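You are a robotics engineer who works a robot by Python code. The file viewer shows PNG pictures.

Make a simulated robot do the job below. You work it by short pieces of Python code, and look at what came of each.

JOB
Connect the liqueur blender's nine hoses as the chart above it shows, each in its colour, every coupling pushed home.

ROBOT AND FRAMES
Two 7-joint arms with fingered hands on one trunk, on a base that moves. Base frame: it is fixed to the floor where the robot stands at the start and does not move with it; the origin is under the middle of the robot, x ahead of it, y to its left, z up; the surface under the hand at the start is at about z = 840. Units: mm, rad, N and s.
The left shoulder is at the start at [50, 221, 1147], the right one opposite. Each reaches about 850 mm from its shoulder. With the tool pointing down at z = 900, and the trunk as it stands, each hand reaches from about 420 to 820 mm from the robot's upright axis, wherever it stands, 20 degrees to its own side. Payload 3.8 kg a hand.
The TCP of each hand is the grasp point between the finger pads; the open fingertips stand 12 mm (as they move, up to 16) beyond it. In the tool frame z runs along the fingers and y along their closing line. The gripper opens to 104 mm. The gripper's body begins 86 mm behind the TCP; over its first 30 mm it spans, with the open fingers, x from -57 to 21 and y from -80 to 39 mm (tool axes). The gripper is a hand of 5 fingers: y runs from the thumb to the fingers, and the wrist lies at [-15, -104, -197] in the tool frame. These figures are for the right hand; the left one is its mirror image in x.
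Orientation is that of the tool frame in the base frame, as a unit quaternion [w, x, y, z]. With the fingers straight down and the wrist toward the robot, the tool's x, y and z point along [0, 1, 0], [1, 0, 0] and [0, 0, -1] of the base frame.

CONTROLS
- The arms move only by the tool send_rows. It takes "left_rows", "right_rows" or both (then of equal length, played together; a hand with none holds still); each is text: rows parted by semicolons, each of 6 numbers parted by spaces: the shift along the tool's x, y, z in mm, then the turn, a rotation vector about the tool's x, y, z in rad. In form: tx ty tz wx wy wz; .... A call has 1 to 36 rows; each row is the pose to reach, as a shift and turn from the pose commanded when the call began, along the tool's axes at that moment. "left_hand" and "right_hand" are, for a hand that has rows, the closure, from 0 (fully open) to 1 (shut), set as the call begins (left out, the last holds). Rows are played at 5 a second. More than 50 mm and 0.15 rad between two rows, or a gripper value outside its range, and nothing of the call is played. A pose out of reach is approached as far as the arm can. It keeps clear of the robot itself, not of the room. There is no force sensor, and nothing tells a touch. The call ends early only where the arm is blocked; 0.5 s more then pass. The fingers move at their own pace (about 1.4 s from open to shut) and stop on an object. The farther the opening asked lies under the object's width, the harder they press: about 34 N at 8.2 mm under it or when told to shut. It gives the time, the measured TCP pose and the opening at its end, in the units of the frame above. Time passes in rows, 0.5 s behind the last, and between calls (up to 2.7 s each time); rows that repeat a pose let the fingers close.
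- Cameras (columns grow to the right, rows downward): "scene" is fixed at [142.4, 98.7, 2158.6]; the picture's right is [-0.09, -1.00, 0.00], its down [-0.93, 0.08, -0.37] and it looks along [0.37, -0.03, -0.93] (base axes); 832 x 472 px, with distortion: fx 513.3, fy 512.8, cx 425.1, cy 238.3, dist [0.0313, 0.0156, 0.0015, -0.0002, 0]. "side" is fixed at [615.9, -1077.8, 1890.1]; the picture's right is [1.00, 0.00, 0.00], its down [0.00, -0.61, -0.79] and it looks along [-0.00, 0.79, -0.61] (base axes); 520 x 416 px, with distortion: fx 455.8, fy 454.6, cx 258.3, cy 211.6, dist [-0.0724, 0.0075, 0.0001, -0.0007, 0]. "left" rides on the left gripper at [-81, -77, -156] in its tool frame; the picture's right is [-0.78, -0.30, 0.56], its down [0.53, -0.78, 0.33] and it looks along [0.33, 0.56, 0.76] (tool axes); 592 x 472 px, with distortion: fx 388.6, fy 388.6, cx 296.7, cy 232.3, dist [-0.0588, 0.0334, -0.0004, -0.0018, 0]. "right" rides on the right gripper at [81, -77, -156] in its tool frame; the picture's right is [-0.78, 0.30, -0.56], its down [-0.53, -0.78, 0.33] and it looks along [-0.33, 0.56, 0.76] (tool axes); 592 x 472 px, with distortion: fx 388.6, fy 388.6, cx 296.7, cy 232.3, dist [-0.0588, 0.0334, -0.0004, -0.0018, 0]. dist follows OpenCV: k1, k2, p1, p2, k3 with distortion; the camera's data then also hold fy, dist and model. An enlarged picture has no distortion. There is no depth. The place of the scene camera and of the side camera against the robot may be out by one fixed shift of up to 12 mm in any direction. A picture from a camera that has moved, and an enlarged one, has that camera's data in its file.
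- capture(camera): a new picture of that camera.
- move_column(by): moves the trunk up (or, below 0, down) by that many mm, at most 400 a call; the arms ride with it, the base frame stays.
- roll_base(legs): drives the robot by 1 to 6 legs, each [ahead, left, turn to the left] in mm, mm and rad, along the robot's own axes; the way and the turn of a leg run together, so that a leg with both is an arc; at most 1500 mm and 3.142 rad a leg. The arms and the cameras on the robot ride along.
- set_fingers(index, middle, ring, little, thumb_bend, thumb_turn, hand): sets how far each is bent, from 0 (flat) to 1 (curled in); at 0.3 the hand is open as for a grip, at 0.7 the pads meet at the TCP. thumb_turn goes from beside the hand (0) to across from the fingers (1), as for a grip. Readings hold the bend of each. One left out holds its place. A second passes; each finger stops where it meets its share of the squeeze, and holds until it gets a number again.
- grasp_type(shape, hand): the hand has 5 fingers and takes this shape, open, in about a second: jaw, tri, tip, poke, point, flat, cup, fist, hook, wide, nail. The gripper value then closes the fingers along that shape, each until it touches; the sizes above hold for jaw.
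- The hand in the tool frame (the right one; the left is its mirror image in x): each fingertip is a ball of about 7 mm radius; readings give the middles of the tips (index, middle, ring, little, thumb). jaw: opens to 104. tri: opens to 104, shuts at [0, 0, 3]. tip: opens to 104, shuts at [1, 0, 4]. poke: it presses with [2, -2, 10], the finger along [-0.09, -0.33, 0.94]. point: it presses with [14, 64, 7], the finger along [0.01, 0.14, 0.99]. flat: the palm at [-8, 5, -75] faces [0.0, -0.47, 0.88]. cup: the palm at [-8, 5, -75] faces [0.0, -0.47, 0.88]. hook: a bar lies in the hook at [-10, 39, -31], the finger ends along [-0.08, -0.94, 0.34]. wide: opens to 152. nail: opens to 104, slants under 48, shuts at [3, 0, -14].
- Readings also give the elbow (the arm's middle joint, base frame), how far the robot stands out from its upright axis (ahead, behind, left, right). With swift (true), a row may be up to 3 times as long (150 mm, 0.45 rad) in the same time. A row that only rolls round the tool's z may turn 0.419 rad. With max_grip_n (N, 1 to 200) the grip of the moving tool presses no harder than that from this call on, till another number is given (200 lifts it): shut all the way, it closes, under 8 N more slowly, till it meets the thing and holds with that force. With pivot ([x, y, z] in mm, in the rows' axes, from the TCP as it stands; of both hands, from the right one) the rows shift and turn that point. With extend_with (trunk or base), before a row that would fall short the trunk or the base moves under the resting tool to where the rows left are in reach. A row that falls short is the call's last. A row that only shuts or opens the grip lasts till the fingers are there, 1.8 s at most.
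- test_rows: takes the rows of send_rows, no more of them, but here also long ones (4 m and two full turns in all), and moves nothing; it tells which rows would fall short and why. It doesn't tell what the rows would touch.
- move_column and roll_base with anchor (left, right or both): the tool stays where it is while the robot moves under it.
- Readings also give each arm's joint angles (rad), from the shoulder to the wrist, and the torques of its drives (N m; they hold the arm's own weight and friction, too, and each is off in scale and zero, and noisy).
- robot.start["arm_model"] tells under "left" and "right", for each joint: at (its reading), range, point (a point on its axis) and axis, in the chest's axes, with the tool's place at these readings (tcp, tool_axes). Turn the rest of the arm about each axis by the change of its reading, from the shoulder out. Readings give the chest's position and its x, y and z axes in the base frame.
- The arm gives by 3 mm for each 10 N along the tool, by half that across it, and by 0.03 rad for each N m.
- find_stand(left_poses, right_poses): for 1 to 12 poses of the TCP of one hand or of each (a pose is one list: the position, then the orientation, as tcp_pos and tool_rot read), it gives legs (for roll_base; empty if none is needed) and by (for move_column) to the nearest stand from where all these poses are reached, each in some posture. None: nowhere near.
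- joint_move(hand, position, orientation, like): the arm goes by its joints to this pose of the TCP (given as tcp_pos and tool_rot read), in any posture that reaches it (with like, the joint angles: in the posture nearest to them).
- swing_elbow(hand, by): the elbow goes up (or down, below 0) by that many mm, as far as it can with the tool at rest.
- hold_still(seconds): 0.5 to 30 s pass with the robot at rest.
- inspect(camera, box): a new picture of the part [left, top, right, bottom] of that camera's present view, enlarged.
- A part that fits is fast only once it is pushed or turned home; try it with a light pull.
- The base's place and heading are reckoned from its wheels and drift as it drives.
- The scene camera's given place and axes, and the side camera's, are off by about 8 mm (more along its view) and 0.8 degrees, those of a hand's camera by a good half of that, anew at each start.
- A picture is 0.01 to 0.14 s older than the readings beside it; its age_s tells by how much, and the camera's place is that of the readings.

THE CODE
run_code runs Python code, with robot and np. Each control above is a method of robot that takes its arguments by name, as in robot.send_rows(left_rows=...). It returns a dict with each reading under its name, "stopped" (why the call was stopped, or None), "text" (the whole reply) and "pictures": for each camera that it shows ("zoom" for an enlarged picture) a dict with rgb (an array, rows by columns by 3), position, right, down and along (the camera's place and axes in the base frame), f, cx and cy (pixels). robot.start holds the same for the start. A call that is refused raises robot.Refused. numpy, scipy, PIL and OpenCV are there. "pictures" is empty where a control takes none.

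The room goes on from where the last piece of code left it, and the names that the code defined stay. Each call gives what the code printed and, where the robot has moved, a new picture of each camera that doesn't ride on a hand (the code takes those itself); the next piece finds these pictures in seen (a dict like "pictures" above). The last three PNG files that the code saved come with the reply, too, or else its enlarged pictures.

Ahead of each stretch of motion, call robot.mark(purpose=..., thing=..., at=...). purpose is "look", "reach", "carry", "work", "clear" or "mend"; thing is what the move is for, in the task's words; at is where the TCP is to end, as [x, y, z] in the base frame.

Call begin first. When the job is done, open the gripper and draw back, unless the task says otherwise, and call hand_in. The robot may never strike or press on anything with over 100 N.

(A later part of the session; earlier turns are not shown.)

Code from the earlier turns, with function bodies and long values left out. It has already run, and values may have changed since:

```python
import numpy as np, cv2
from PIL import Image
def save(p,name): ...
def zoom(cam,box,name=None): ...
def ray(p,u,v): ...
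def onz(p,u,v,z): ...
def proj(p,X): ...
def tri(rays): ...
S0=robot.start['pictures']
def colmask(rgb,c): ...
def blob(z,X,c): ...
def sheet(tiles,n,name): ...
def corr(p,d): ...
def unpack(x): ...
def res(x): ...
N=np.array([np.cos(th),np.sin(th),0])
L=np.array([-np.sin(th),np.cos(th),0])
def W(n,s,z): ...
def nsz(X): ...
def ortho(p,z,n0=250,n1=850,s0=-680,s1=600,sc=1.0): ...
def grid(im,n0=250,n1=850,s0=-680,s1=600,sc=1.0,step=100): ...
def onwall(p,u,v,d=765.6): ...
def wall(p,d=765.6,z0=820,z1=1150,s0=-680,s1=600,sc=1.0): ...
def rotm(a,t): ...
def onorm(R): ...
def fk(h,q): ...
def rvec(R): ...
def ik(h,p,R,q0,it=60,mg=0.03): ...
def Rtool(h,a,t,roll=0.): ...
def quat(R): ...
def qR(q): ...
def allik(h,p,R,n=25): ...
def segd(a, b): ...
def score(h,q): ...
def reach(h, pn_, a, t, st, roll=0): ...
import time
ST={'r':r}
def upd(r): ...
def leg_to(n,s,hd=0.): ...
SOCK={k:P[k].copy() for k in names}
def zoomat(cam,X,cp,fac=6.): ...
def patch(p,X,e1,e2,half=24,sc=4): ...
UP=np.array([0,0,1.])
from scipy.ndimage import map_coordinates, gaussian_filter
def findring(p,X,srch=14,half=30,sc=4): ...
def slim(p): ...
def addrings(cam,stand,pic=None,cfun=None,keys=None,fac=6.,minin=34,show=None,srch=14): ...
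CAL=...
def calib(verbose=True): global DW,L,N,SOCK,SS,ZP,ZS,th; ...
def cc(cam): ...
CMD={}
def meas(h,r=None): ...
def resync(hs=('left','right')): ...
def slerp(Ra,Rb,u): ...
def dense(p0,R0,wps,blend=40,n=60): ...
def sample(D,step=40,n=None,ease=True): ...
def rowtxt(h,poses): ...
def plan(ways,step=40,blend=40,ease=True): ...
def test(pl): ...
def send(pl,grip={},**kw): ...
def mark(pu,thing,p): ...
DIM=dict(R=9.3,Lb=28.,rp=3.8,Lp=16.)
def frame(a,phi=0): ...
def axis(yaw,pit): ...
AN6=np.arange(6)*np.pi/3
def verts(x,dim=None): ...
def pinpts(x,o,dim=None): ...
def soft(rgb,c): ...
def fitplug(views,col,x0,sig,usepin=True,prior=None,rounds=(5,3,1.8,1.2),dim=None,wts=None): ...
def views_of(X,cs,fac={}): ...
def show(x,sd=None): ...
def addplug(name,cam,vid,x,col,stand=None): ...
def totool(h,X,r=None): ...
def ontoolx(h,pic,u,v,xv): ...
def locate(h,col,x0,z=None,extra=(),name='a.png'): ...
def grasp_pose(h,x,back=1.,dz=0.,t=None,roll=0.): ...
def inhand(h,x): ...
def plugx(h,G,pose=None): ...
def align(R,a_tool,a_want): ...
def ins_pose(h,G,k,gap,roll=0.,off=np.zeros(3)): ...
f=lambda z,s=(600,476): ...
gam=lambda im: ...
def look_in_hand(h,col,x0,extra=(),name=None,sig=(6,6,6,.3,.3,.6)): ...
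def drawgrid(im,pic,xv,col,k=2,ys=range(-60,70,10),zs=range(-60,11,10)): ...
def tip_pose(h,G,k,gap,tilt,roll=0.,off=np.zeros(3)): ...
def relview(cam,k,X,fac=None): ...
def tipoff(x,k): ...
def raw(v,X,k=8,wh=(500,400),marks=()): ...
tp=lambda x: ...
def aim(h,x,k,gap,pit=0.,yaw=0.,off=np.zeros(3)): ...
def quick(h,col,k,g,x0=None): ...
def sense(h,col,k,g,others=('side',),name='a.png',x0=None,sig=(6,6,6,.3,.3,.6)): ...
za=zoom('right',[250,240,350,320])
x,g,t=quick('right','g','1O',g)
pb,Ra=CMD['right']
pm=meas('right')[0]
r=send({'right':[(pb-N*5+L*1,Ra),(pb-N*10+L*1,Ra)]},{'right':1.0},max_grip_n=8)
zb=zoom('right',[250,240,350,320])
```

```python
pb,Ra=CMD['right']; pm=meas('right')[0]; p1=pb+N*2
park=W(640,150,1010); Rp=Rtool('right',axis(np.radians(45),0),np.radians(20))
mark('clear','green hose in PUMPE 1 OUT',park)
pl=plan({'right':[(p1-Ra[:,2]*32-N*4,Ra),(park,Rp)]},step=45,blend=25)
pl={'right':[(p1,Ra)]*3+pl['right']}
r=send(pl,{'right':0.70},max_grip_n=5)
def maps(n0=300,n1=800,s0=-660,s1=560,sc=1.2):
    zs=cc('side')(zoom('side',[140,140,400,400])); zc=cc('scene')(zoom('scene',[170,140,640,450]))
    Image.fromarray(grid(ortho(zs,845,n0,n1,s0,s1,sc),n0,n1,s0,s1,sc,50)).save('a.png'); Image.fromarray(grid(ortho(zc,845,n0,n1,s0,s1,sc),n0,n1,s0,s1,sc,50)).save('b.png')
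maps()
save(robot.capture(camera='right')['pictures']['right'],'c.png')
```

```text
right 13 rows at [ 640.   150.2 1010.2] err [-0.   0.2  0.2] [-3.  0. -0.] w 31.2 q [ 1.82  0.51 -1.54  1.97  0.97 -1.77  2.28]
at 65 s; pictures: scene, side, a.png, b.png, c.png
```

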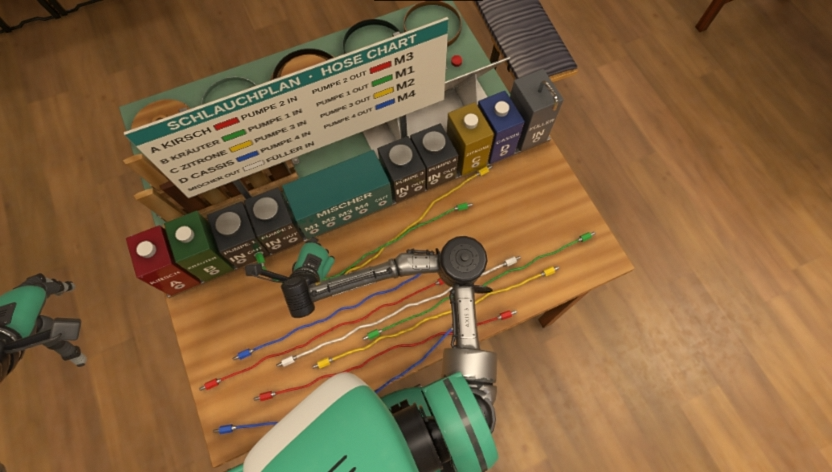

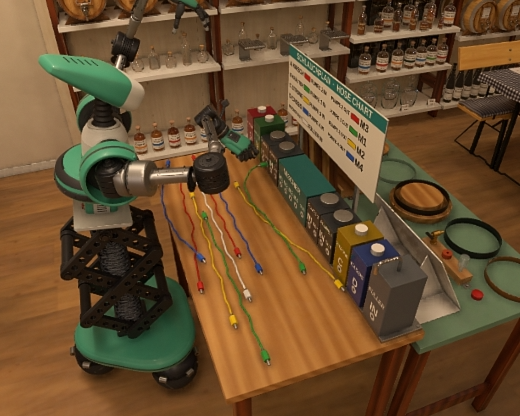

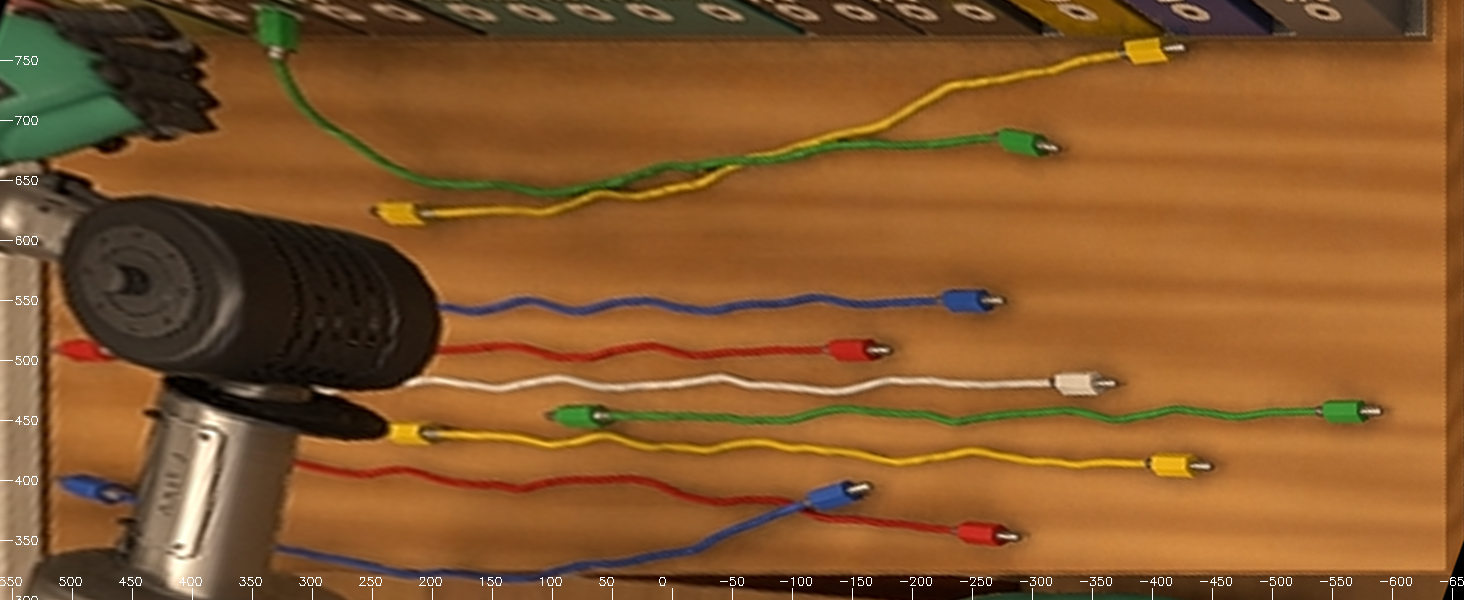

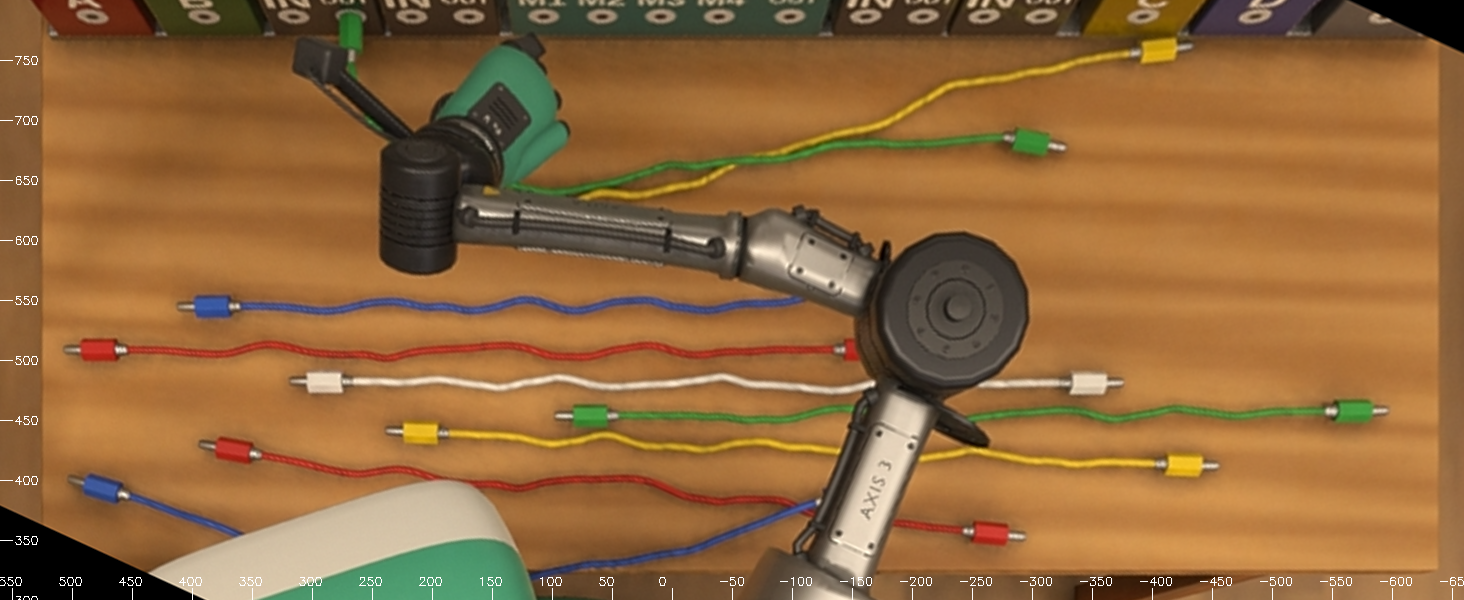

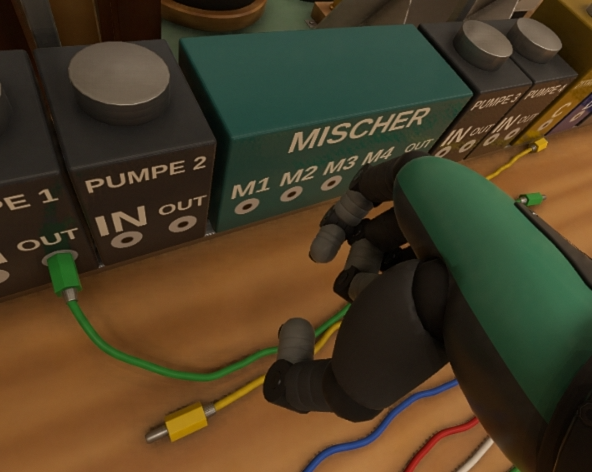

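```python
ZT=848.5
print(ST['r']['right_fingertips'])
XP=locate('right','y',[*nsz(np.r_[CAL['pl']['y1L'],ZT]),np.radians(90),0,0],name='c.png')
def nail_pose(h,x,t=8,back=4.,side=0.,dz=0.):
    a=axis(x[3],0); R=Rtool(h,a,np.radians(t)); b=np.array([2. if h=='right' else -2.,-1.,-14.6])
    return W(x[0],x[1],849.0+dz)-a*back+np.cross(UP,a)*side-R@b,R
def down_rows(h,pg,Rg,via=(),step=45,blend=50):
    pl=plan({h:list(via)+[(pg+UP*60,Rg),(pg+UP*14,Rg)]},step=step,blend=blend)[h]
    return pl+[(pg+UP*4,Rg),(pg-UP*2,Rg)]
pg,Rg=nail_pose('right',XP)
pl={'right':down_rows('right',pg,Rg)}
print(test(pl)[:40])
mark('reach','yellow hose coupling',pg)
r=send(pl); print(r['right_fingertips'],r['right_joint torques'])
x,g,tl=look_in_hand('right','y',XP)
Image.fromarray(gam(f(zoom('right',[230,215,420,385])))).save('a.png')
```

```text
[[1.8, 23.3, -14.2], [-8.3, -4.1, -48.0], [-24.9, -7.3, -55.6], [-36.8, -7.4, -61.7], [1.9, -23.9, -15.0]]
plug n 622.0 s 210.9 z 848.5 yaw 88.1 pit -0.5 roll -3 sd [0.05 0.08 0.15] [0.2 0.8 4.2] 0.76 58
every row is in reach
right fingertips a
right 10 rows at [624.  209.1 835.3] err [1.1 2.1 3. ] [-1. -3. -1.] w 31.8 q [ 1.62  0.46 -1.82  1.87  0.71 -1.21  1.74]
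[[1.8, 23.3, -14.2], [-8.3, -4.1, -48.0], [-24.9, -7.3, -55.6], [-36.8, -7.4, -61.7], [1.9, -23.9, -15.0]] [9.69, -0.93, 5.16, 0.82, 0.05, 0.05, 0.02]
n 623.7 s 213.6 z 847.6 yaw 91.4 pit 5.6 roll -3 sd [0.35 0.26 0.72] [0.9 1.8 0.9] 0.64 53 [  6.2  -0.4 -11.6] [ 0.997 -0.058  0.041]
at 67 s; pictures: scene, side, c.png, a.png
```

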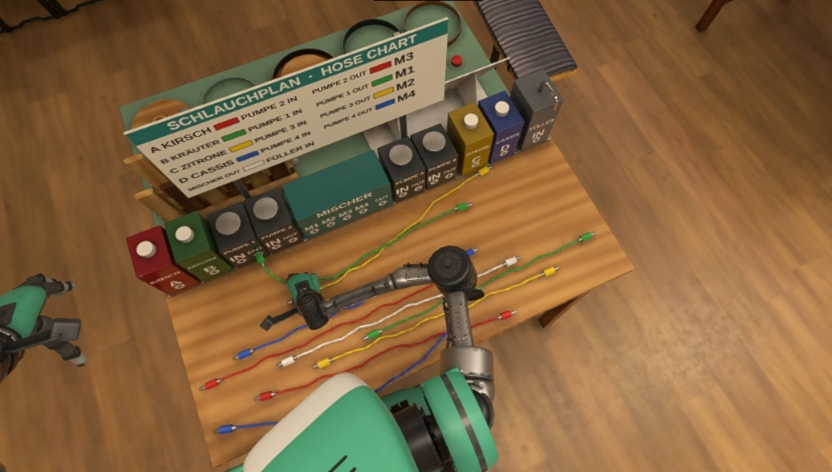

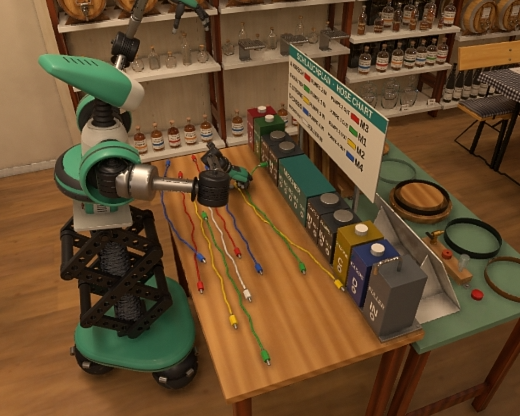

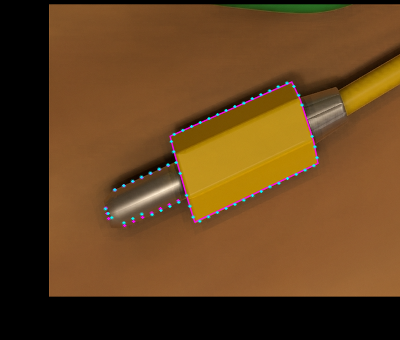

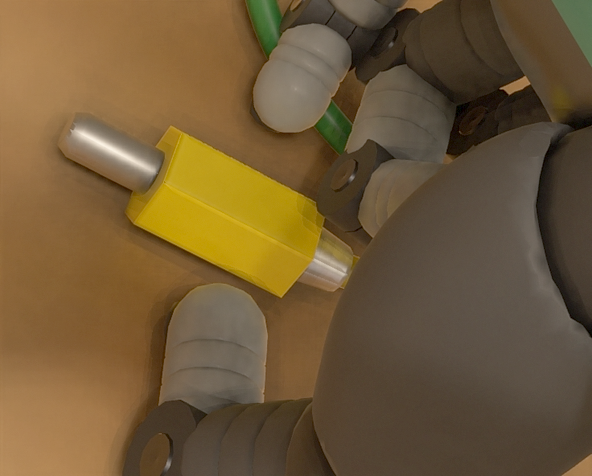

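```python
p0,R0=CMD['right']
r=send({'right':[(p0,R0)]},{'right':1.0},max_grip_n=5); print(r['right_fingertips'],r['clock'])
x,g,tl=look_in_hand('right','y',x)
Image.fromarray(gam(f(zoom('right',[230,215,420,385])))).save('a.png')
```

```text
right 1 rows at [624.5 209.4 834.8] err [1.6 2.5 2.5] [-0. -5. -1.] w 25.2 q [ 1.62  0.45 -1.82  1.87  0.71 -1.21  1.74]
[[1.3, 20.7, -15.9], [-8.2, -3.2, -57.7], [-24.4, -5.3, -63.9], [-36.3, -5.5, -69.5], [3.1, -13.5, -16.2]] 72.2
n 629.3 s 213.9 z 848.4 yaw 89.6 pit 0.2 roll 6 sd [0.32 0.22 0.56] [0.9 1.6 0.8] 0.63 50 [  6.5   4.7 -12.8] [ 0.99  -0.027  0.135]
at 75 s; pictures: scene, side, a.png
```

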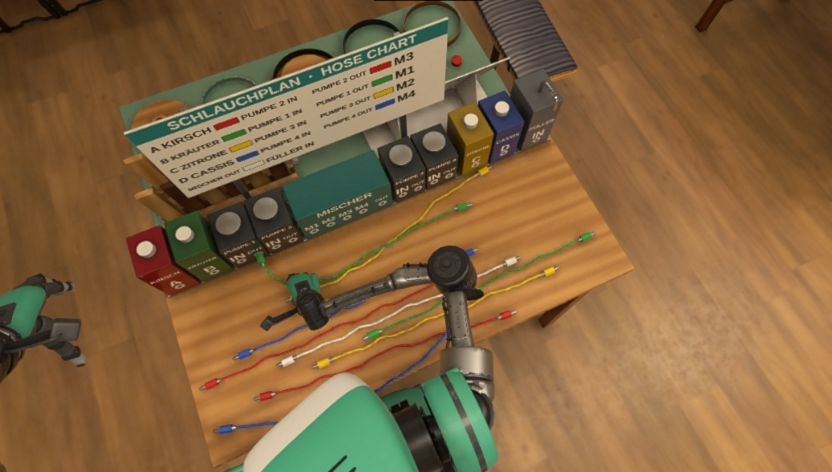

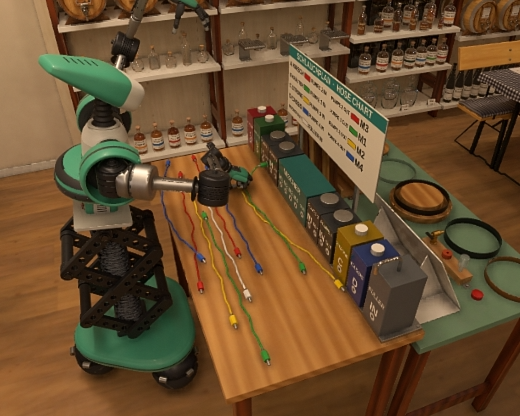

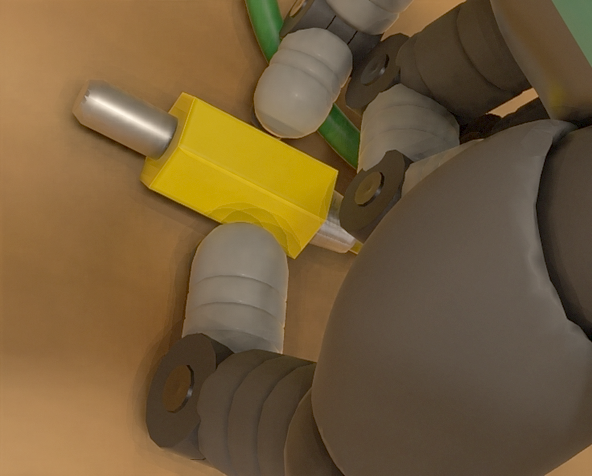

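```python
p0,R0=CMD['right']
r=send({'right':[(p0+UP*1.5+N*2,R0)]*2},{'right':1.0},max_grip_n=8); print(r['right_fingertips'],r['clock'])
z=zoom('right',[230,215,420,385]); x,sd,tl,rms,nm=fitplug([cc('right')(z)],'y',x,(6,6,6,.3,.3,.6)); g=inhand('right',x); print(show(x),g)
Image.fromarray(gam(f(z))).save('a.png')
```

```text
right 2 rows at [625.4 207.7 836.4] err [0.6 0.7 2.6] [-0. -5. -2.] w 21.3 q [ 1.62  0.45 -1.81  1.87  0.72 -1.21  1.73]
[[2.5, 18.6, -15.0], [-7.7, -2.8, -57.4], [-24.4, -5.3, -63.9], [-36.4, -6.5, -69.9], [2.9, -11.7, -17.7]] 77.7
n 631.1 s 215.1 z 848.4 yaw 87.5 pit -1.2 roll 5 {'c': array([  9.211,   5.428, -10.816]), 'a': array([0.987, 0.008, 0.16 ]), 'e': array([ 0.023, -0.996, -0.09 ])}
at 78 s; pictures: scene, side, a.png
```

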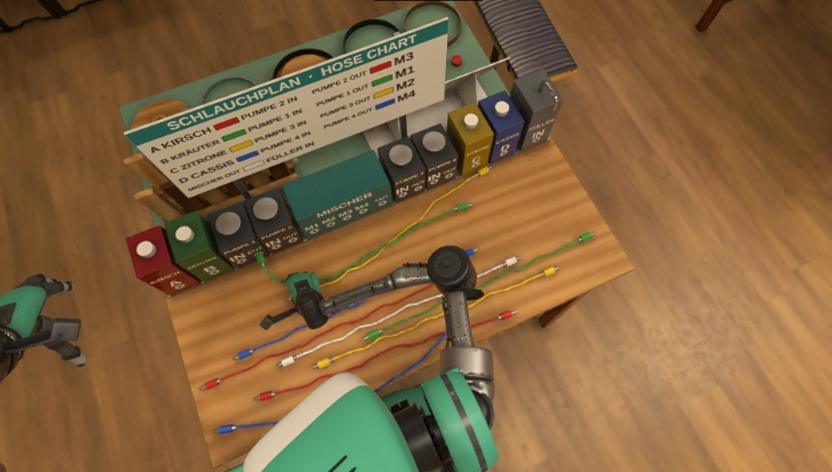

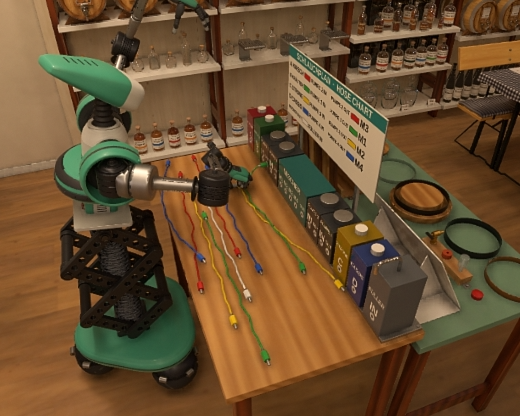

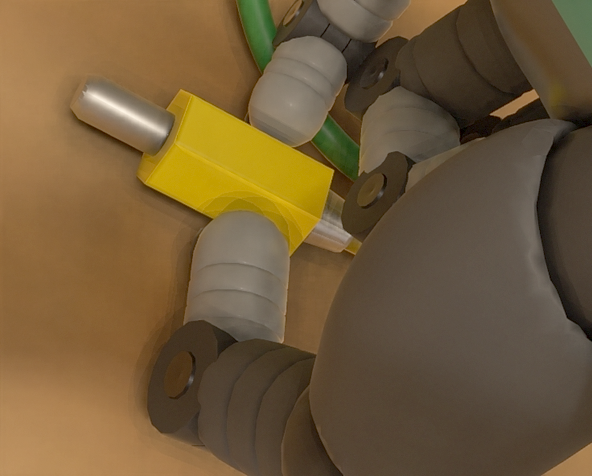

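```python
p0,R0=CMD['right']; p1=p0-N*16-UP*3+L*3
mark('carry','yellow hose to M2',p1+UP*25)
r=send({'right':[(p0-N*8-UP*1+L*1.5,R0),(p1,R0)]},{'right':1.0},max_grip_n=3); print(r['right_fingertips'],r['clock'])
za=zoom('right',[230,215,420,385])
r=send({'right':[(p1+UP*d,R0) for d in(0,5,13,21,29)]},{'right':1.0},max_grip_n=5); print(r['right_fingertips'],r['clock'])
z=zoom('right',[230,215,420,385]); x,sd,tl,rms,nm=fitplug([cc('right')(z)],'y',plugx('right',dict(g,c=np.array([6,0,-11.]))),(6,6,6,.3,.3,.6),rounds=(8,5,3,1.8,1.2)); g=inhand('right',x); print(show(x),rms,g)
Image.fromarray(gam(np.hstack([f(za),f(z)]))).save('a.png')
```

```text
right 2 rows at [611.4 211.5 834.5] err [2.5 1.5 3.7] [ 2. -8. -1.] w 22.1 q [ 1.61  0.46 -1.82  1.91  0.69 -1.24  1.77]
[[2.2, 20.8, -13.9], [-8.4, -2.9, -54.8], [-25.8, -5.5, -63.3], [-35.7, -6.6, -68.0], [3.2, -11.5, -15.4]] 78.6
right 5 rows at [609.2 210.7 860.1] err [0.3 0.8 0.3] [ 1.  1. -2.] w 19.6 q [ 1.64  0.48 -1.77  1.95  0.75 -1.28  1.74]
[[2.4, 18.6, -13.6], [-9.1, -4.0, -48.4], [-24.6, -6.3, -57.3], [-35.6, -7.4, -63.4], [3.2, -14.1, -15.2]] 80.1
n 612.0 s 215.7 z 856.3 yaw 91.9 pit -6.3 roll 6 0.546195031004324 {'c': array([4.495, 2.679, 4.453]), 'a': array([ 0.967, -0.067,  0.247]), 'e': array([-0.04 , -0.993, -0.114])}
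at 81 s; pictures: scene, side, a.png
```

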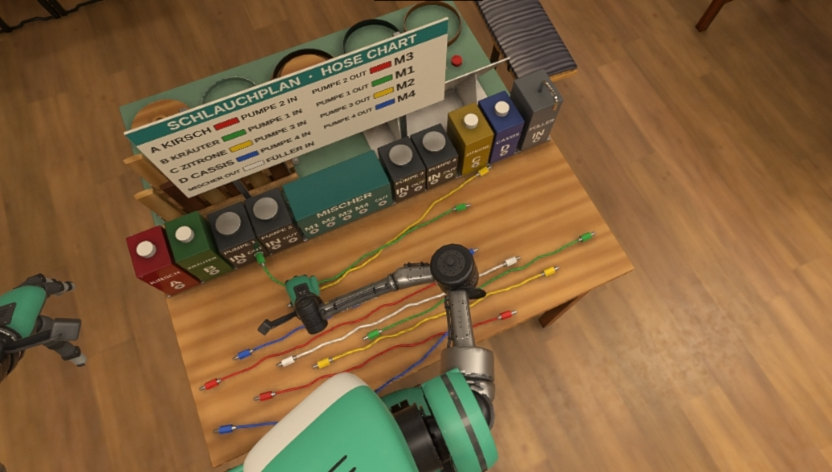

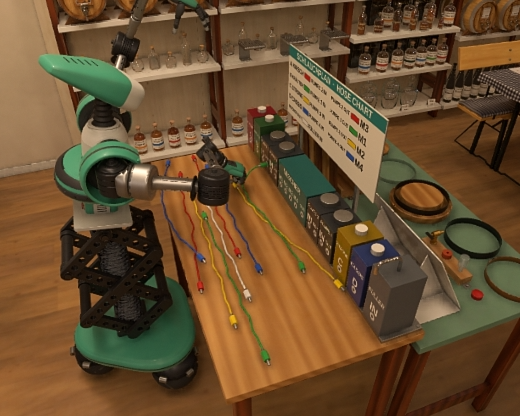

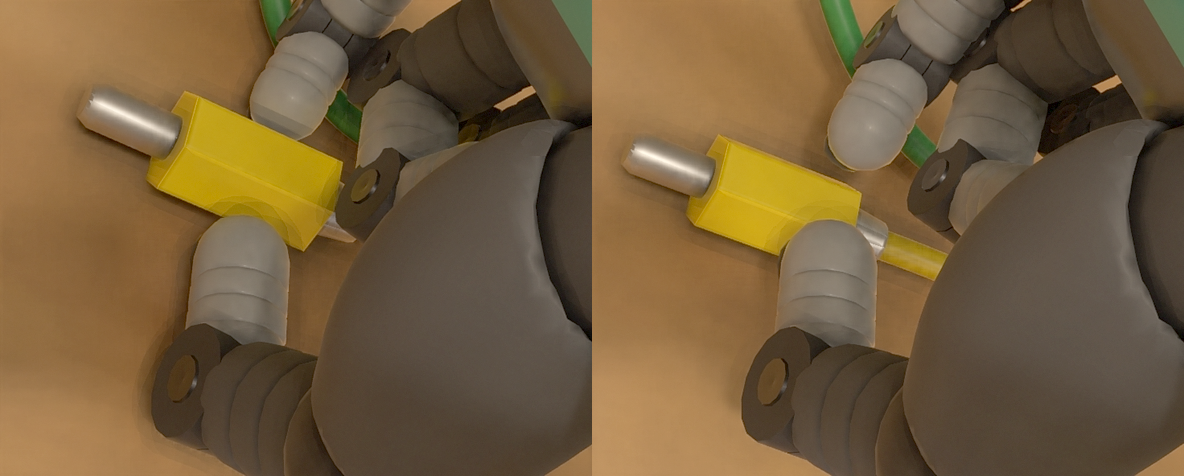

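```python
r=upd(robot.hold_still(seconds=0.5)); print(r['right_fingertips'],r['right_width'],r['clock'])
z=cc('right')(zoom('right',[200,190,450,400])); x,sd,tl,rms,nm=fitplug([z],'y',x,(6,6,9,.3,.3,.6),rounds=(8,5,3,1.8,1.2)); print(show(x,sd),rms)
Image.fromarray(np.hstack([gam(f(z)),cv2.resize(ortho(z,843,560,700,130,290,3.4),(544,476))])).save('a.png')
save(zoomat('side',W(630,200,860),cc('side')(S0['side'])),'b.png')
```

```text
[[3.8, 3.9, -13.5], [-9.4, -4.5, -47.0], [-24.9, -7.0, -55.2], [-35.4, -7.2, -61.0], [2.1, -6.9, -14.1]] 0.1 81.2
n 613.4 s 216.7 z 853.3 yaw 99.0 pit 9.3 roll 4 sd [0.53 0.28 1.13] [1.1 2.1 2.5] 0.39286453343644584
at 81 s; pictures: scene, side, a.png, b.png
```

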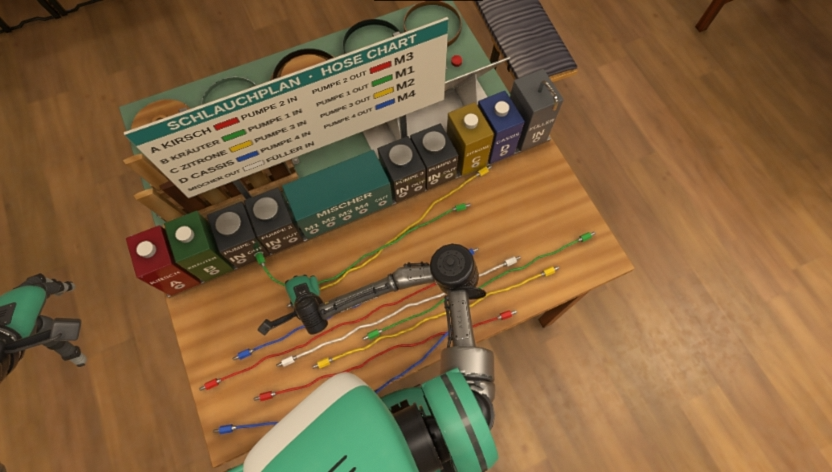

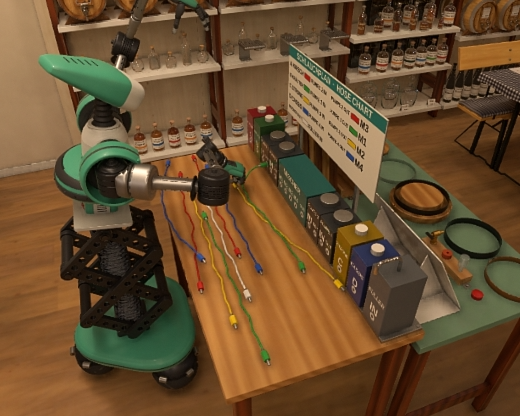

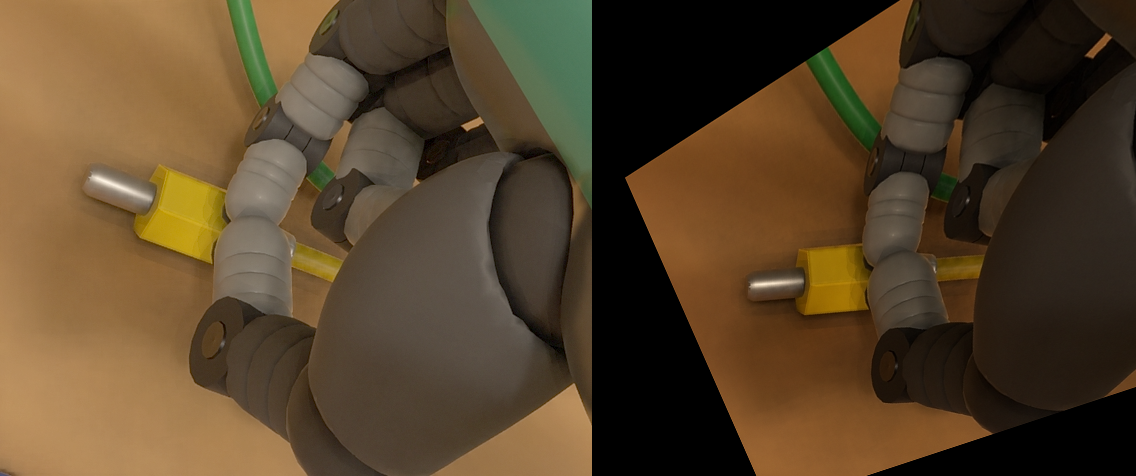

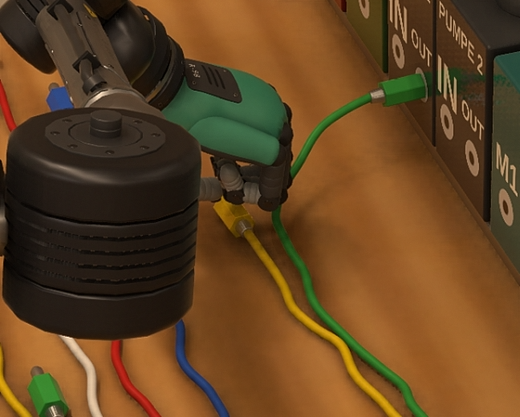

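```python
XP=np.array([615.2,216.,ZT,np.radians(95),0,0])
pg,Rg=nail_pose('right',XP,back=3)
p0,R0=CMD['right']
mark('mend','yellow hose coupling',pg-N*22)
r=send({'right':[(p0,slerp(R0,Rg,.5)),(pg+UP*26,Rg),(pg+UP*24,Rg),(pg+UP*14,Rg),(pg+UP*5-N*3,Rg),(pg+UP*4-N*15,Rg),(pg+UP*4-N*29,Rg),(pg+UP*3-N*24,Rg)]},{'right':0.70},max_grip_n=200)
z=cc('right')(zoom('right',[200,190,450,400])); x,sd,tl,rms,nm=fitplug([z],'y',XP-[20,0,0,0,0,0],(6,6,3,.3,.05,.2),rounds=(8,5,3,1.8,1.2)); print(show(x,sd),rms,inhand('right',x))
Image.fromarray(np.hstack([gam(f(z)),cv2.resize(ortho(z,843,540,680,130,290,3.4),(544,476))])).save('a.png')
```

```text
right 8 rows at [592.6 213.  836.7] err [ 0.1 -0.1 -0.6] [-3.  1.  0.] w 32.0 q [ 1.61  0.5  -1.82  1.98  0.7  -1.18  1.68]
n 598.7 s 212.4 z 848.7 yaw 102.9 pit 0.0 roll -1 sd [0.45 0.27 0.8 ] [1.1 2.3 0.9] 0.410825829169638 {'c': array([  0.521,   6.012, -12.012]), 'a': array([ 0.981, -0.137,  0.134]), 'e': array([-0.139, -0.99 ,  0.003])}
at 83 s; pictures: scene, side, a.png
```

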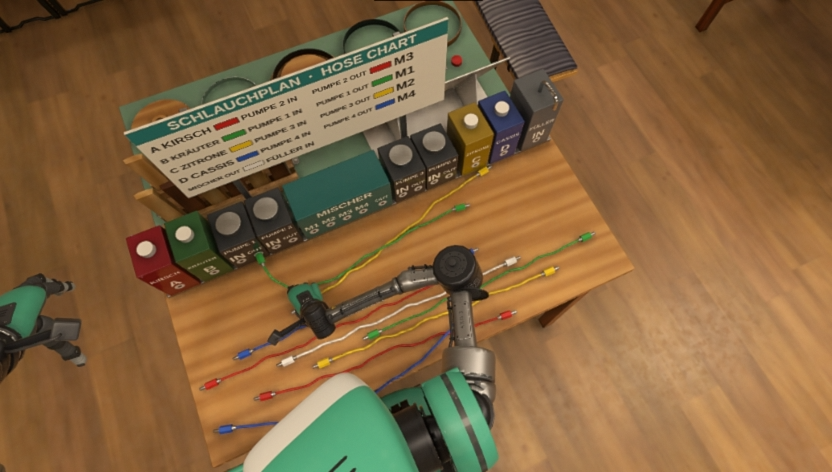

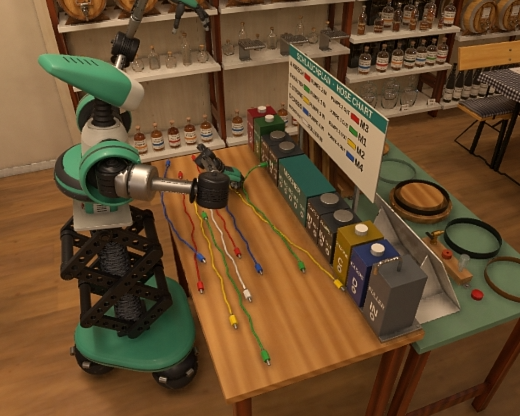

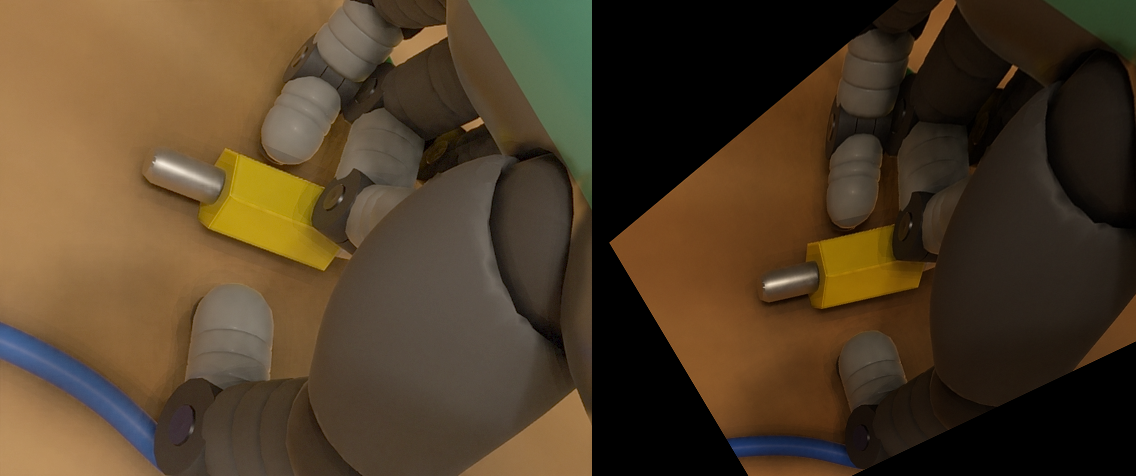

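```python
XP=x.copy(); pg,Rg=nail_pose('right',XP,back=3,side=0)
r=send({'right':[(pg+UP*3,Rg),(pg-UP*1.5,Rg)]},{'right':0.73})
mark('reach','yellow hose coupling',pg)
p0,R0=CMD['right']
r=send({'right':[(p0,R0)]},{'right':1.0},max_grip_n=5); print(r['right_fingertips'],r['clock'])
z=cc('right')(zoom('right',[230,215,420,385])); x,sd,tl,rms,nm=fitplug([z],'y',XP,(6,6,3,.3,.05,.2)); g=inhand('right',x); print(show(x,sd),rms,g)
Image.fromarray(gam(f(z))).save('a.png')
```

```text
right 2 rows at [600.7 210.2 834.2] err [0.4 0.4 1.4] [-5.  2.  3.] w 27.5 q [ 1.62  0.54 -1.83  1.95  0.73 -1.04  1.52]
right 1 rows at [599.5 210.6 834.2] err [-0.8  0.8  1.4] [-5.  2.  3.] w 12.0 q [ 1.62  0.54 -1.83  1.95  0.73 -1.04  1.52]
[[4.2, 11.8, -12.9], [-9.2, -3.7, -53.4], [-24.6, -7.5, -60.1], [-35.7, -8.0, -66.0], [2.7, -15.4, -15.6]] 85.6
n 597.9 s 214.9 z 850.0 yaw 102.1 pit -1.9 roll 0 sd [0.42 0.23 0.76] [1.  1.9 1.9] 0.7321874963936461 {'c': array([  6.631,  -0.661, -15.088]), 'a': array([0.986, 0.016, 0.168]), 'e': array([ 0.016, -1.   ,  0.005])}
at 86 s; pictures: scene, side, a.png
```

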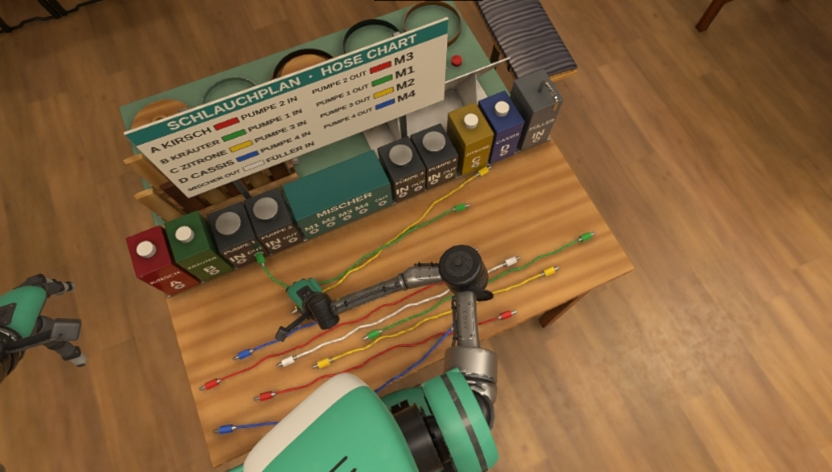

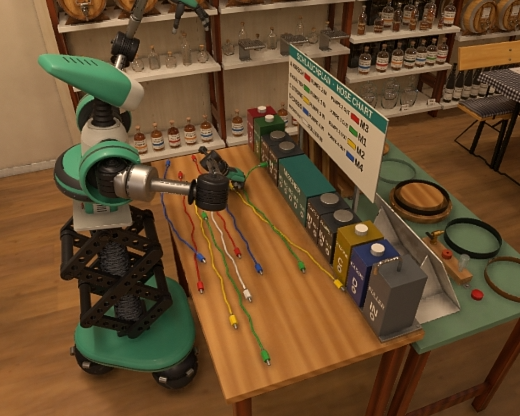

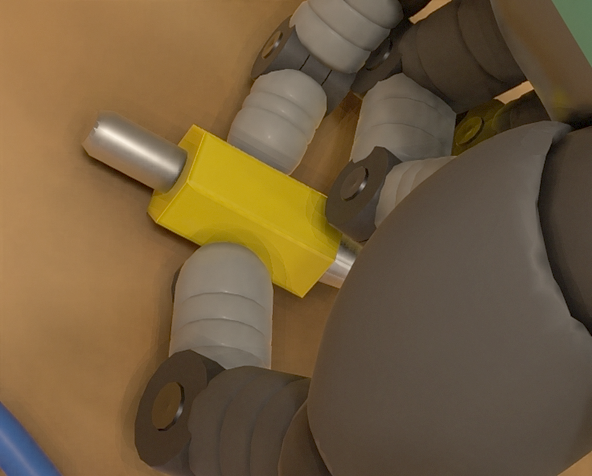

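```python
def GN(h,t=25,y=-.06):
    sg=1 if h=='right' else -1; a=np.array([sg*np.cos(np.radians(t)),y,np.sin(np.radians(t))]); a/=np.linalg.norm(a)
    e=np.array([0,-sg*1.,0]); e-=a*(a@e); e/=np.linalg.norm(e)
    return dict(c=np.array([sg*3.,-1.5,-11.5])+a*3,a=a,e=e)
p0,R0=CMD['right']
pi_,Ri=tip_pose('right',GN('right'),'M2',16,0,25)
lift=[(p0+UP*d,R0) for d in(4,11,19)]
sv=CMD['right']; CMD['right']=lift[-1]
way=plan({'right':[(p0+UP*50-L*25,slerp(R0,Ri,.15)),(pi_-N*45+UP*10+L*8,slerp(R0,Ri,.9)),(pi_,Ri)]},step=44,blend=40)['right']; CMD['right']=sv
print(test({'right':lift+way+[(pi_+N*38,Ri)]})[:200])
mark('carry','yellow hose to M2',pi_)
r=send({'right':lift})
if 7<r['right_width']<17:
    r=send({'right':way}); print(r['right_fingertips'],r['clock'])
    def track(h,col,k,g):
        """fit from a few starting swivels, keep the best"""
        rr=robot.inspect(camera=h,box=[175,190,395,366] if h=='right' else [197,190,417,366]); z=cc(h)(rr['pictures']['zoom']); best=None
        for t in(0,14,28):
            x,sd,tl,rms,nm=fitplug([z],col,plugx(h,GN(h,t)),(6,6,6,.3,.3,.6),rounds=(6,3,1.8,1.2)); sc_=nm*(1.6-rms)
            if best is None or sc_>best[0]: best=(sc_,x,tl,rms,nm)
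        _,x,tl,rms,nm=best; gg=inhand(h,x); print(' ',show(x),round(rms,2),nm,'tip',tipoff(x,k).round(1),gg['c'].round(1),gg['a'].round(2))
        return x,gg,gam(tl[0])
    T=[]
    for i in range(3):
        x,g,t=track('right','y','M2',g); T.append(t)
    sheet(T,3,'a.png')
```

```text
every row is in reach
right fingertips at the last pose, as now bent (base frame): [[693.0, 300.0, 887.0], [666.0, 293.0, 922.0], [649.0, 291.0, 924.0], [637.0, 288.0, 925.0], [685.0, 323.0, 900.0]]
right 3 rows at [600.8 210.1 852.7] err [0.4 0.3 0.9] [-2.  2. -0.] w 11.1 q [ 1.67  0.55 -1.82  1.98  0.78 -1.06  1.51]
right 17 rows at [718.4  61.5 878.8] err [ 0.2 -0.  -0.3] [-4. -2.  1.] w 11.0 q [ 1.49  0.59 -1.47  1.61  0.99 -1.6   2.86]
[[4.5, 11.3, -11.0], [-8.4, -2.4, -56.7], [-25.3, -5.4, -64.5], [-37.6, -5.8, -68.7], [2.7, -15.4, -15.6]] 90.7
  n 715.9 s 57.3 z 893.0 yaw -11.4 pit 28.2 roll 32 0.83 41 tip [-23.3  -5.8  16.8] [  3.8  -2.2 -14.3] [ 0.99 -0.1  -0.09]
  n 715.8 s 57.3 z 891.6 yaw -11.7 pit 26.3 roll 34 0.79 41 tip [-23.   -6.   14.5] [  3.2  -1.6 -13.2] [ 0.99 -0.08 -0.06]
  n 716.0 s 57.3 z 891.8 yaw -11.8 pit 14.7 roll 34 0.79 42 tip [-20.8  -6.5   9.1] [  3.5  -1.7 -13.3] [0.99 0.01 0.12]
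at 91 s; pictures: scene, side, a.png
```

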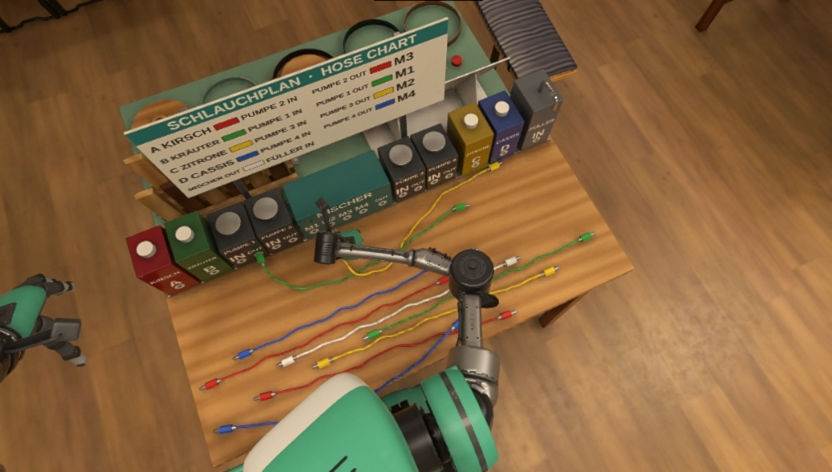

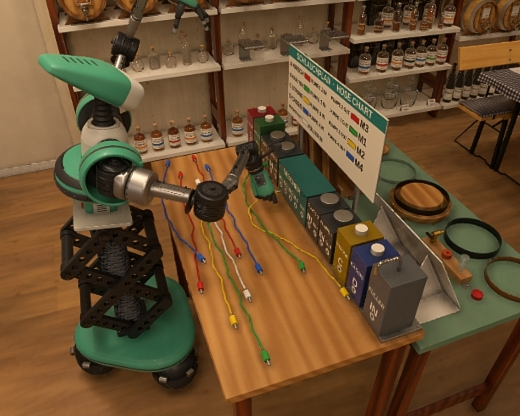

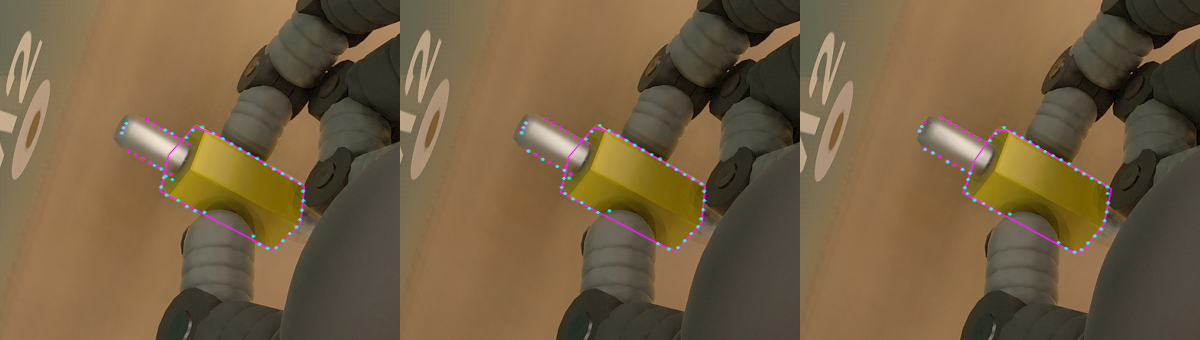

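```python
def model_edges(x,o,pin=True,clipn=None):
    """visible edge samples: points, a tangent point each, kind"""
    V,c,a=verts(x); _,e1,e2=frame(a,x[5]); A=[];T=[];K=[]
    nf=[np.cos(t+np.pi/6)*e1+np.sin(t+np.pi/6)*e2 for t in AN6]; vis=[(o-V[i])@nf[i]>0 for i in range(6)]
    fv=(o-V[0])@a>0; rv=(o-V[6])@a<0
    def seg(p,q,n,k):
        for u in (np.arange(n)+.5)/n: A.append(p+(q-p)*u); T.append((q-p)/np.linalg.norm(q-p)); K.append(k)
    for i in range(6):
        j=(i+1)%6
        if vis[i] or vis[i-1]: seg(V[i],V[i+6],9,0 if vis[i]!=vis[i-1] else 1)
        if vis[i] or fv: seg(V[i],V[j],4,0 if vis[i]!=fv else 1)
        if vis[i] or rv: seg(V[i+6],V[j+6],4,0 if vis[i]!=rv else 1)
    if pin:
        v=c+a*22-o; v/=np.linalg.norm(v); e=np.cross(a,v); e/=np.linalg.norm(e); g=np.cross(e,a); rp=DIM['rp']
        t0=1.5 if fv else min(11,1.5+9*abs(v@a)/np.sqrt(1-(v@a)**2)*.8)
        for s in(1,-1): seg(c+a*(14+t0)+s*e*rp,c+a*28+s*e*rp,8,2)
        out=a-(a@v)*v; out/=np.linalg.norm(out); gs=g*np.sign(g@out+1e-9); k_=abs(v@a)
        t_,r_=(30,rp-1.2) if (30*np.sqrt(1-k_**2)+(rp-1.2)*k_>28.6*np.sqrt(1-k_**2)+rp*k_) else (28.6,rp)
        for t in(-.7,-.35,0,.35,.7):
            A.append(c+a*t_+r_*(np.sin(t)*e+np.cos(t)*gs)); T.append(np.cos(t)*e-np.sin(t)*gs); K.append(3)
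    return np.array(A),np.array(T),np.array(K)
def prep(p,X):
    sc=np.linalg.norm(np.diff(proj(p,[X,X+p['right']]),axis=0)); f_=gaussian_filter(p['rgb'].astype(np.float32),(max(.8,.16*sc),)*2+(0,))+10
    lg=np.log(f_); F=np.stack([lg.mean(2)*.8,(lg[...,0]-lg[...,2])*1.0,(lg[...,0]-lg[...,1])*1.6],2)
    return F,sc,f_
def efit(views,x0,sig=(6,6,6,.3,.3,.6),rounds=(2.2,1.5,1.0,.8),pre=None,prior=None,clip=False):
    x=np.array(x0,float); x0=x.copy(); sig=np.array(sig,float); pre=pre or [prep(p,W(*x[:3])) for p in views]
    for Wd in rounds:
        M=[]; a,e1,e2=frame(axis(x[3],x[4]),x[5]); B=np.stack([a,e1,e2],1); c=W(*x[:3]); tot=0
        for p,(F,sc,f_) in zip(views,pre):
            A,T,K=model_edges(x,p['position'])
            if clip: m=A@N<DW-.5; A,T,K=A[m],T[m],K[m]
            u=proj(p,A); t=proj(p,A+T)-u; nr=np.stack([t[:,1],-t[:,0]],1); nr/=np.linalg.norm(nr,axis=1)[:,None]+1e-9
            w=max(Wd,1.6/sc); ds=np.linspace(-w-.3,w+.3,33)*sc; tg=np.stack([-nr[:,1],nr[:,0]],1); pr=0
            for s in(-.4,0,.4):
                q=(u[:,None]+ds[None,:,None]*nr[:,None]+s*sc*tg[:,None]).astype(np.float32)
                pr=pr+cv2.remap(F,q[...,0],q[...,1],cv2.INTER_LINEAR,borderMode=cv2.BORDER_REPLICATE)/3
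            gr=np.linalg.norm(np.gradient(pr,axis=1),axis=2)/((ds[1]-ds[0])/sc)
            gs=gr*np.exp(-.5*(ds/sc/(w*1.1))**2); b=gs[:,1:-1].argmax(1)+1; i=np.arange(len(b)); g0,g1,g2=gr[i,b-1],gr[i,b],gr[i,b+1]
            ok=(g1>=g0)&(g1>=g2)&(g1>.07)&(u>3).all(1)&(u[:,0]<F.shape[1]-3)&(u[:,1]<F.shape[0]-3)
            d=ds[b]+(ds[1]-ds[0])*.5*(g0-g2)/np.minimum(g0-2*g1+g2,-1e-9)
            wt=np.minimum(1,g1/.25)*np.array([1,.7,1,1.3])[K]; sg=max(.45/sc,.15)
            M.append((p,((A-c)@B)[ok],(u+d[:,None]*nr)[ok],nr[ok],wt[ok],sc*sg))
        def rr(x):
            a,e1,e2=frame(axis(x[3],x[4]),x[5]); B=np.stack([a,e1,e2],1); c=W(*x[:3])
            return [((proj(p,c+Am@B.T)-q)*nr).sum(1)/s if len(Am) else np.zeros(0) for p,Am,q,nr,wt,s in M]
        wt=np.concatenate([m[4] for m in M]); cs=max(1.,Wd*1.5)
        for it in range(5):
            r0=np.concatenate(rr(x)); st=np.array([.05,.05,.05,.002,.002,.004]); J=np.stack([(np.concatenate(rr(x+np.eye(6)[k]*st[k]))-r0)/st[k] for k in range(6)],1)
            w_=wt/(1+(r0/cs)**2)*.35; Hh=J.T@(J*w_[:,None])+np.diag(1/sig**2); gv=J.T@(w_*r0)+(x-x0)/sig**2
            if prior:
                p0_=np.array(prior(x)); Jp=np.stack([(np.array(prior(x+np.eye(6)[k]*st[k]))-p0_)/st[k] for k in range(6)],1); Hh=Hh+Jp.T@Jp; gv=gv+Jp.T@p0_
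            x=x-np.linalg.solve(Hh,gv)
    R_=rr(x); scores=[float((m[4]/(1+r*r)).sum()) for m,r in zip(M,R_)]
    return x,np.sqrt(np.diag(np.linalg.inv(Hh))),scores,[(m[2][np.abs(r)<2]) for m,r in zip(M,R_)]
def draw(p,x,pts=None,k=6,wh=(470,380),marks=()):
    X=W(*x[:3])+axis(x[3],x[4])*12; cen=proj(p,X)[0]; sc=np.linalg.norm(np.diff(proj(p,[X,X+p['right']]),axis=0)); k=k/sc; o=np.array(wh)/2
    t=gam(cv2.warpAffine(p['rgb'],np.array([[k,0,o[0]-cen[0]*k],[0,k,o[1]-cen[1]*k]]),wh,flags=cv2.INTER_CUBIC))
    for q in proj(p,model_edges(x,p['position'])[0]): cv2.circle(t,tuple((((q-cen)*k+o)*8).astype(int)),8,(255,0,255),-1,cv2.LINE_AA,3)
    for m,col in marks:
        q=(proj(p,m)[0]-cen)*k+o; cv2.drawMarker(t,(int(round(q[0])),int(round(q[1]))),col,cv2.MARKER_CROSS,9,1)
    return t
def gripprior(h,s=1.5):
    ft=np.array(ST['r'][h+'_fingertips']); ym=(ft[0,1]+ft[4,1])/2; zm=(ft[0,2]+ft[4,2])/2
    def pr(x):
        g=inhand(h,x); return [(g['c'][1]-ym)/s,(g['c'][2]-zm-3)/3.5,g['a'][1]/.2]
    return pr
def multifit(h,vs,col,starts,clip=False):
    pre=[prep(p,W(*starts[0][:3])) for p in vs]; out=[]; pr=gripprior(h)
    for x0 in starts:
        for dp in(-.12,0,.12):
            x1=np.array(x0); x1[4]+=dp
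            x1=efit(vs[:1],x1,pre=pre[:1],rounds=(2.5,1.5,1),prior=pr,clip=clip)[0]
            x,sd,s,pts=efit(vs,x1,pre=pre,prior=pr,clip=clip); out.append((sum(s),x,sd,s))
    out.sort(key=lambda o:-o[0]); return out
X=W(*x[:3])+N*15; t0=time.time()
vs=[v for v in[relview(c,'M2',X) for c in('right','side','scene')] if v is not None]
out=multifit('right',vs[:2],'y',[x,x+[0,0,0,0,.15,0]]); print(time.time()-t0)
for o in out: print(round(o[0],1),show(o[1],o[2]),np.round(o[3],1),tipoff(o[1],'M2').round(1))
x=out[0][1]; sheet([draw(v,x) for v in vs],3,'a.png')
```

```text
right rings 3 shift mm [1.04 0.11]
side rings 3 shift mm [-0.06 -0.09]
scene rings 2 shift mm [-0.    0.02]
21.045599699020386
66.9 n 716.8 s 57.2 z 891.7 yaw -11.1 pit 14.3 roll 26 sd [0.07 0.05 0.2 ] [0.2 0.6 0.5] [46.8 20.1] [-19.8  -6.3   8.8]
64.6 n 716.8 s 57.2 z 891.8 yaw -11.0 pit 14.0 roll 26 sd [0.07 0.05 0.21] [0.2 0.6 0.5] [47.7 16.8] [-19.8  -6.2   8.7]
63.8 n 716.8 s 57.2 z 892.0 yaw -11.2 pit 13.6 roll 26 sd [0.07 0.05 0.2 ] [0.2 0.5 0.6] [45.5 18.3] [-19.8  -6.3   8.7]
62.1 n 716.8 s 57.2 z 891.9 yaw -11.3 pit 14.3 roll 26 sd [0.07 0.05 0.2 ] [0.2 0.6 0.6] [46.6 15.5] [-19.8  -6.4   8.9]
60.8 n 716.8 s 57.2 z 891.9 yaw -11.3 pit 14.0 roll 26 sd [0.07 0.05 0.22] [0.2 0.6 0.6] [45.8 15. ] [-19.8  -6.4   8.8]
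59.6 n 716.7 s 57.2 z 891.2 yaw -10.5 pit 26.9 roll 26 sd [0.08 0.05 0.19] [0.2 0.6 0.6] [40.9 18.7] [-22.2  -5.6  14.4]
at 91 s; pictures: a.png
```

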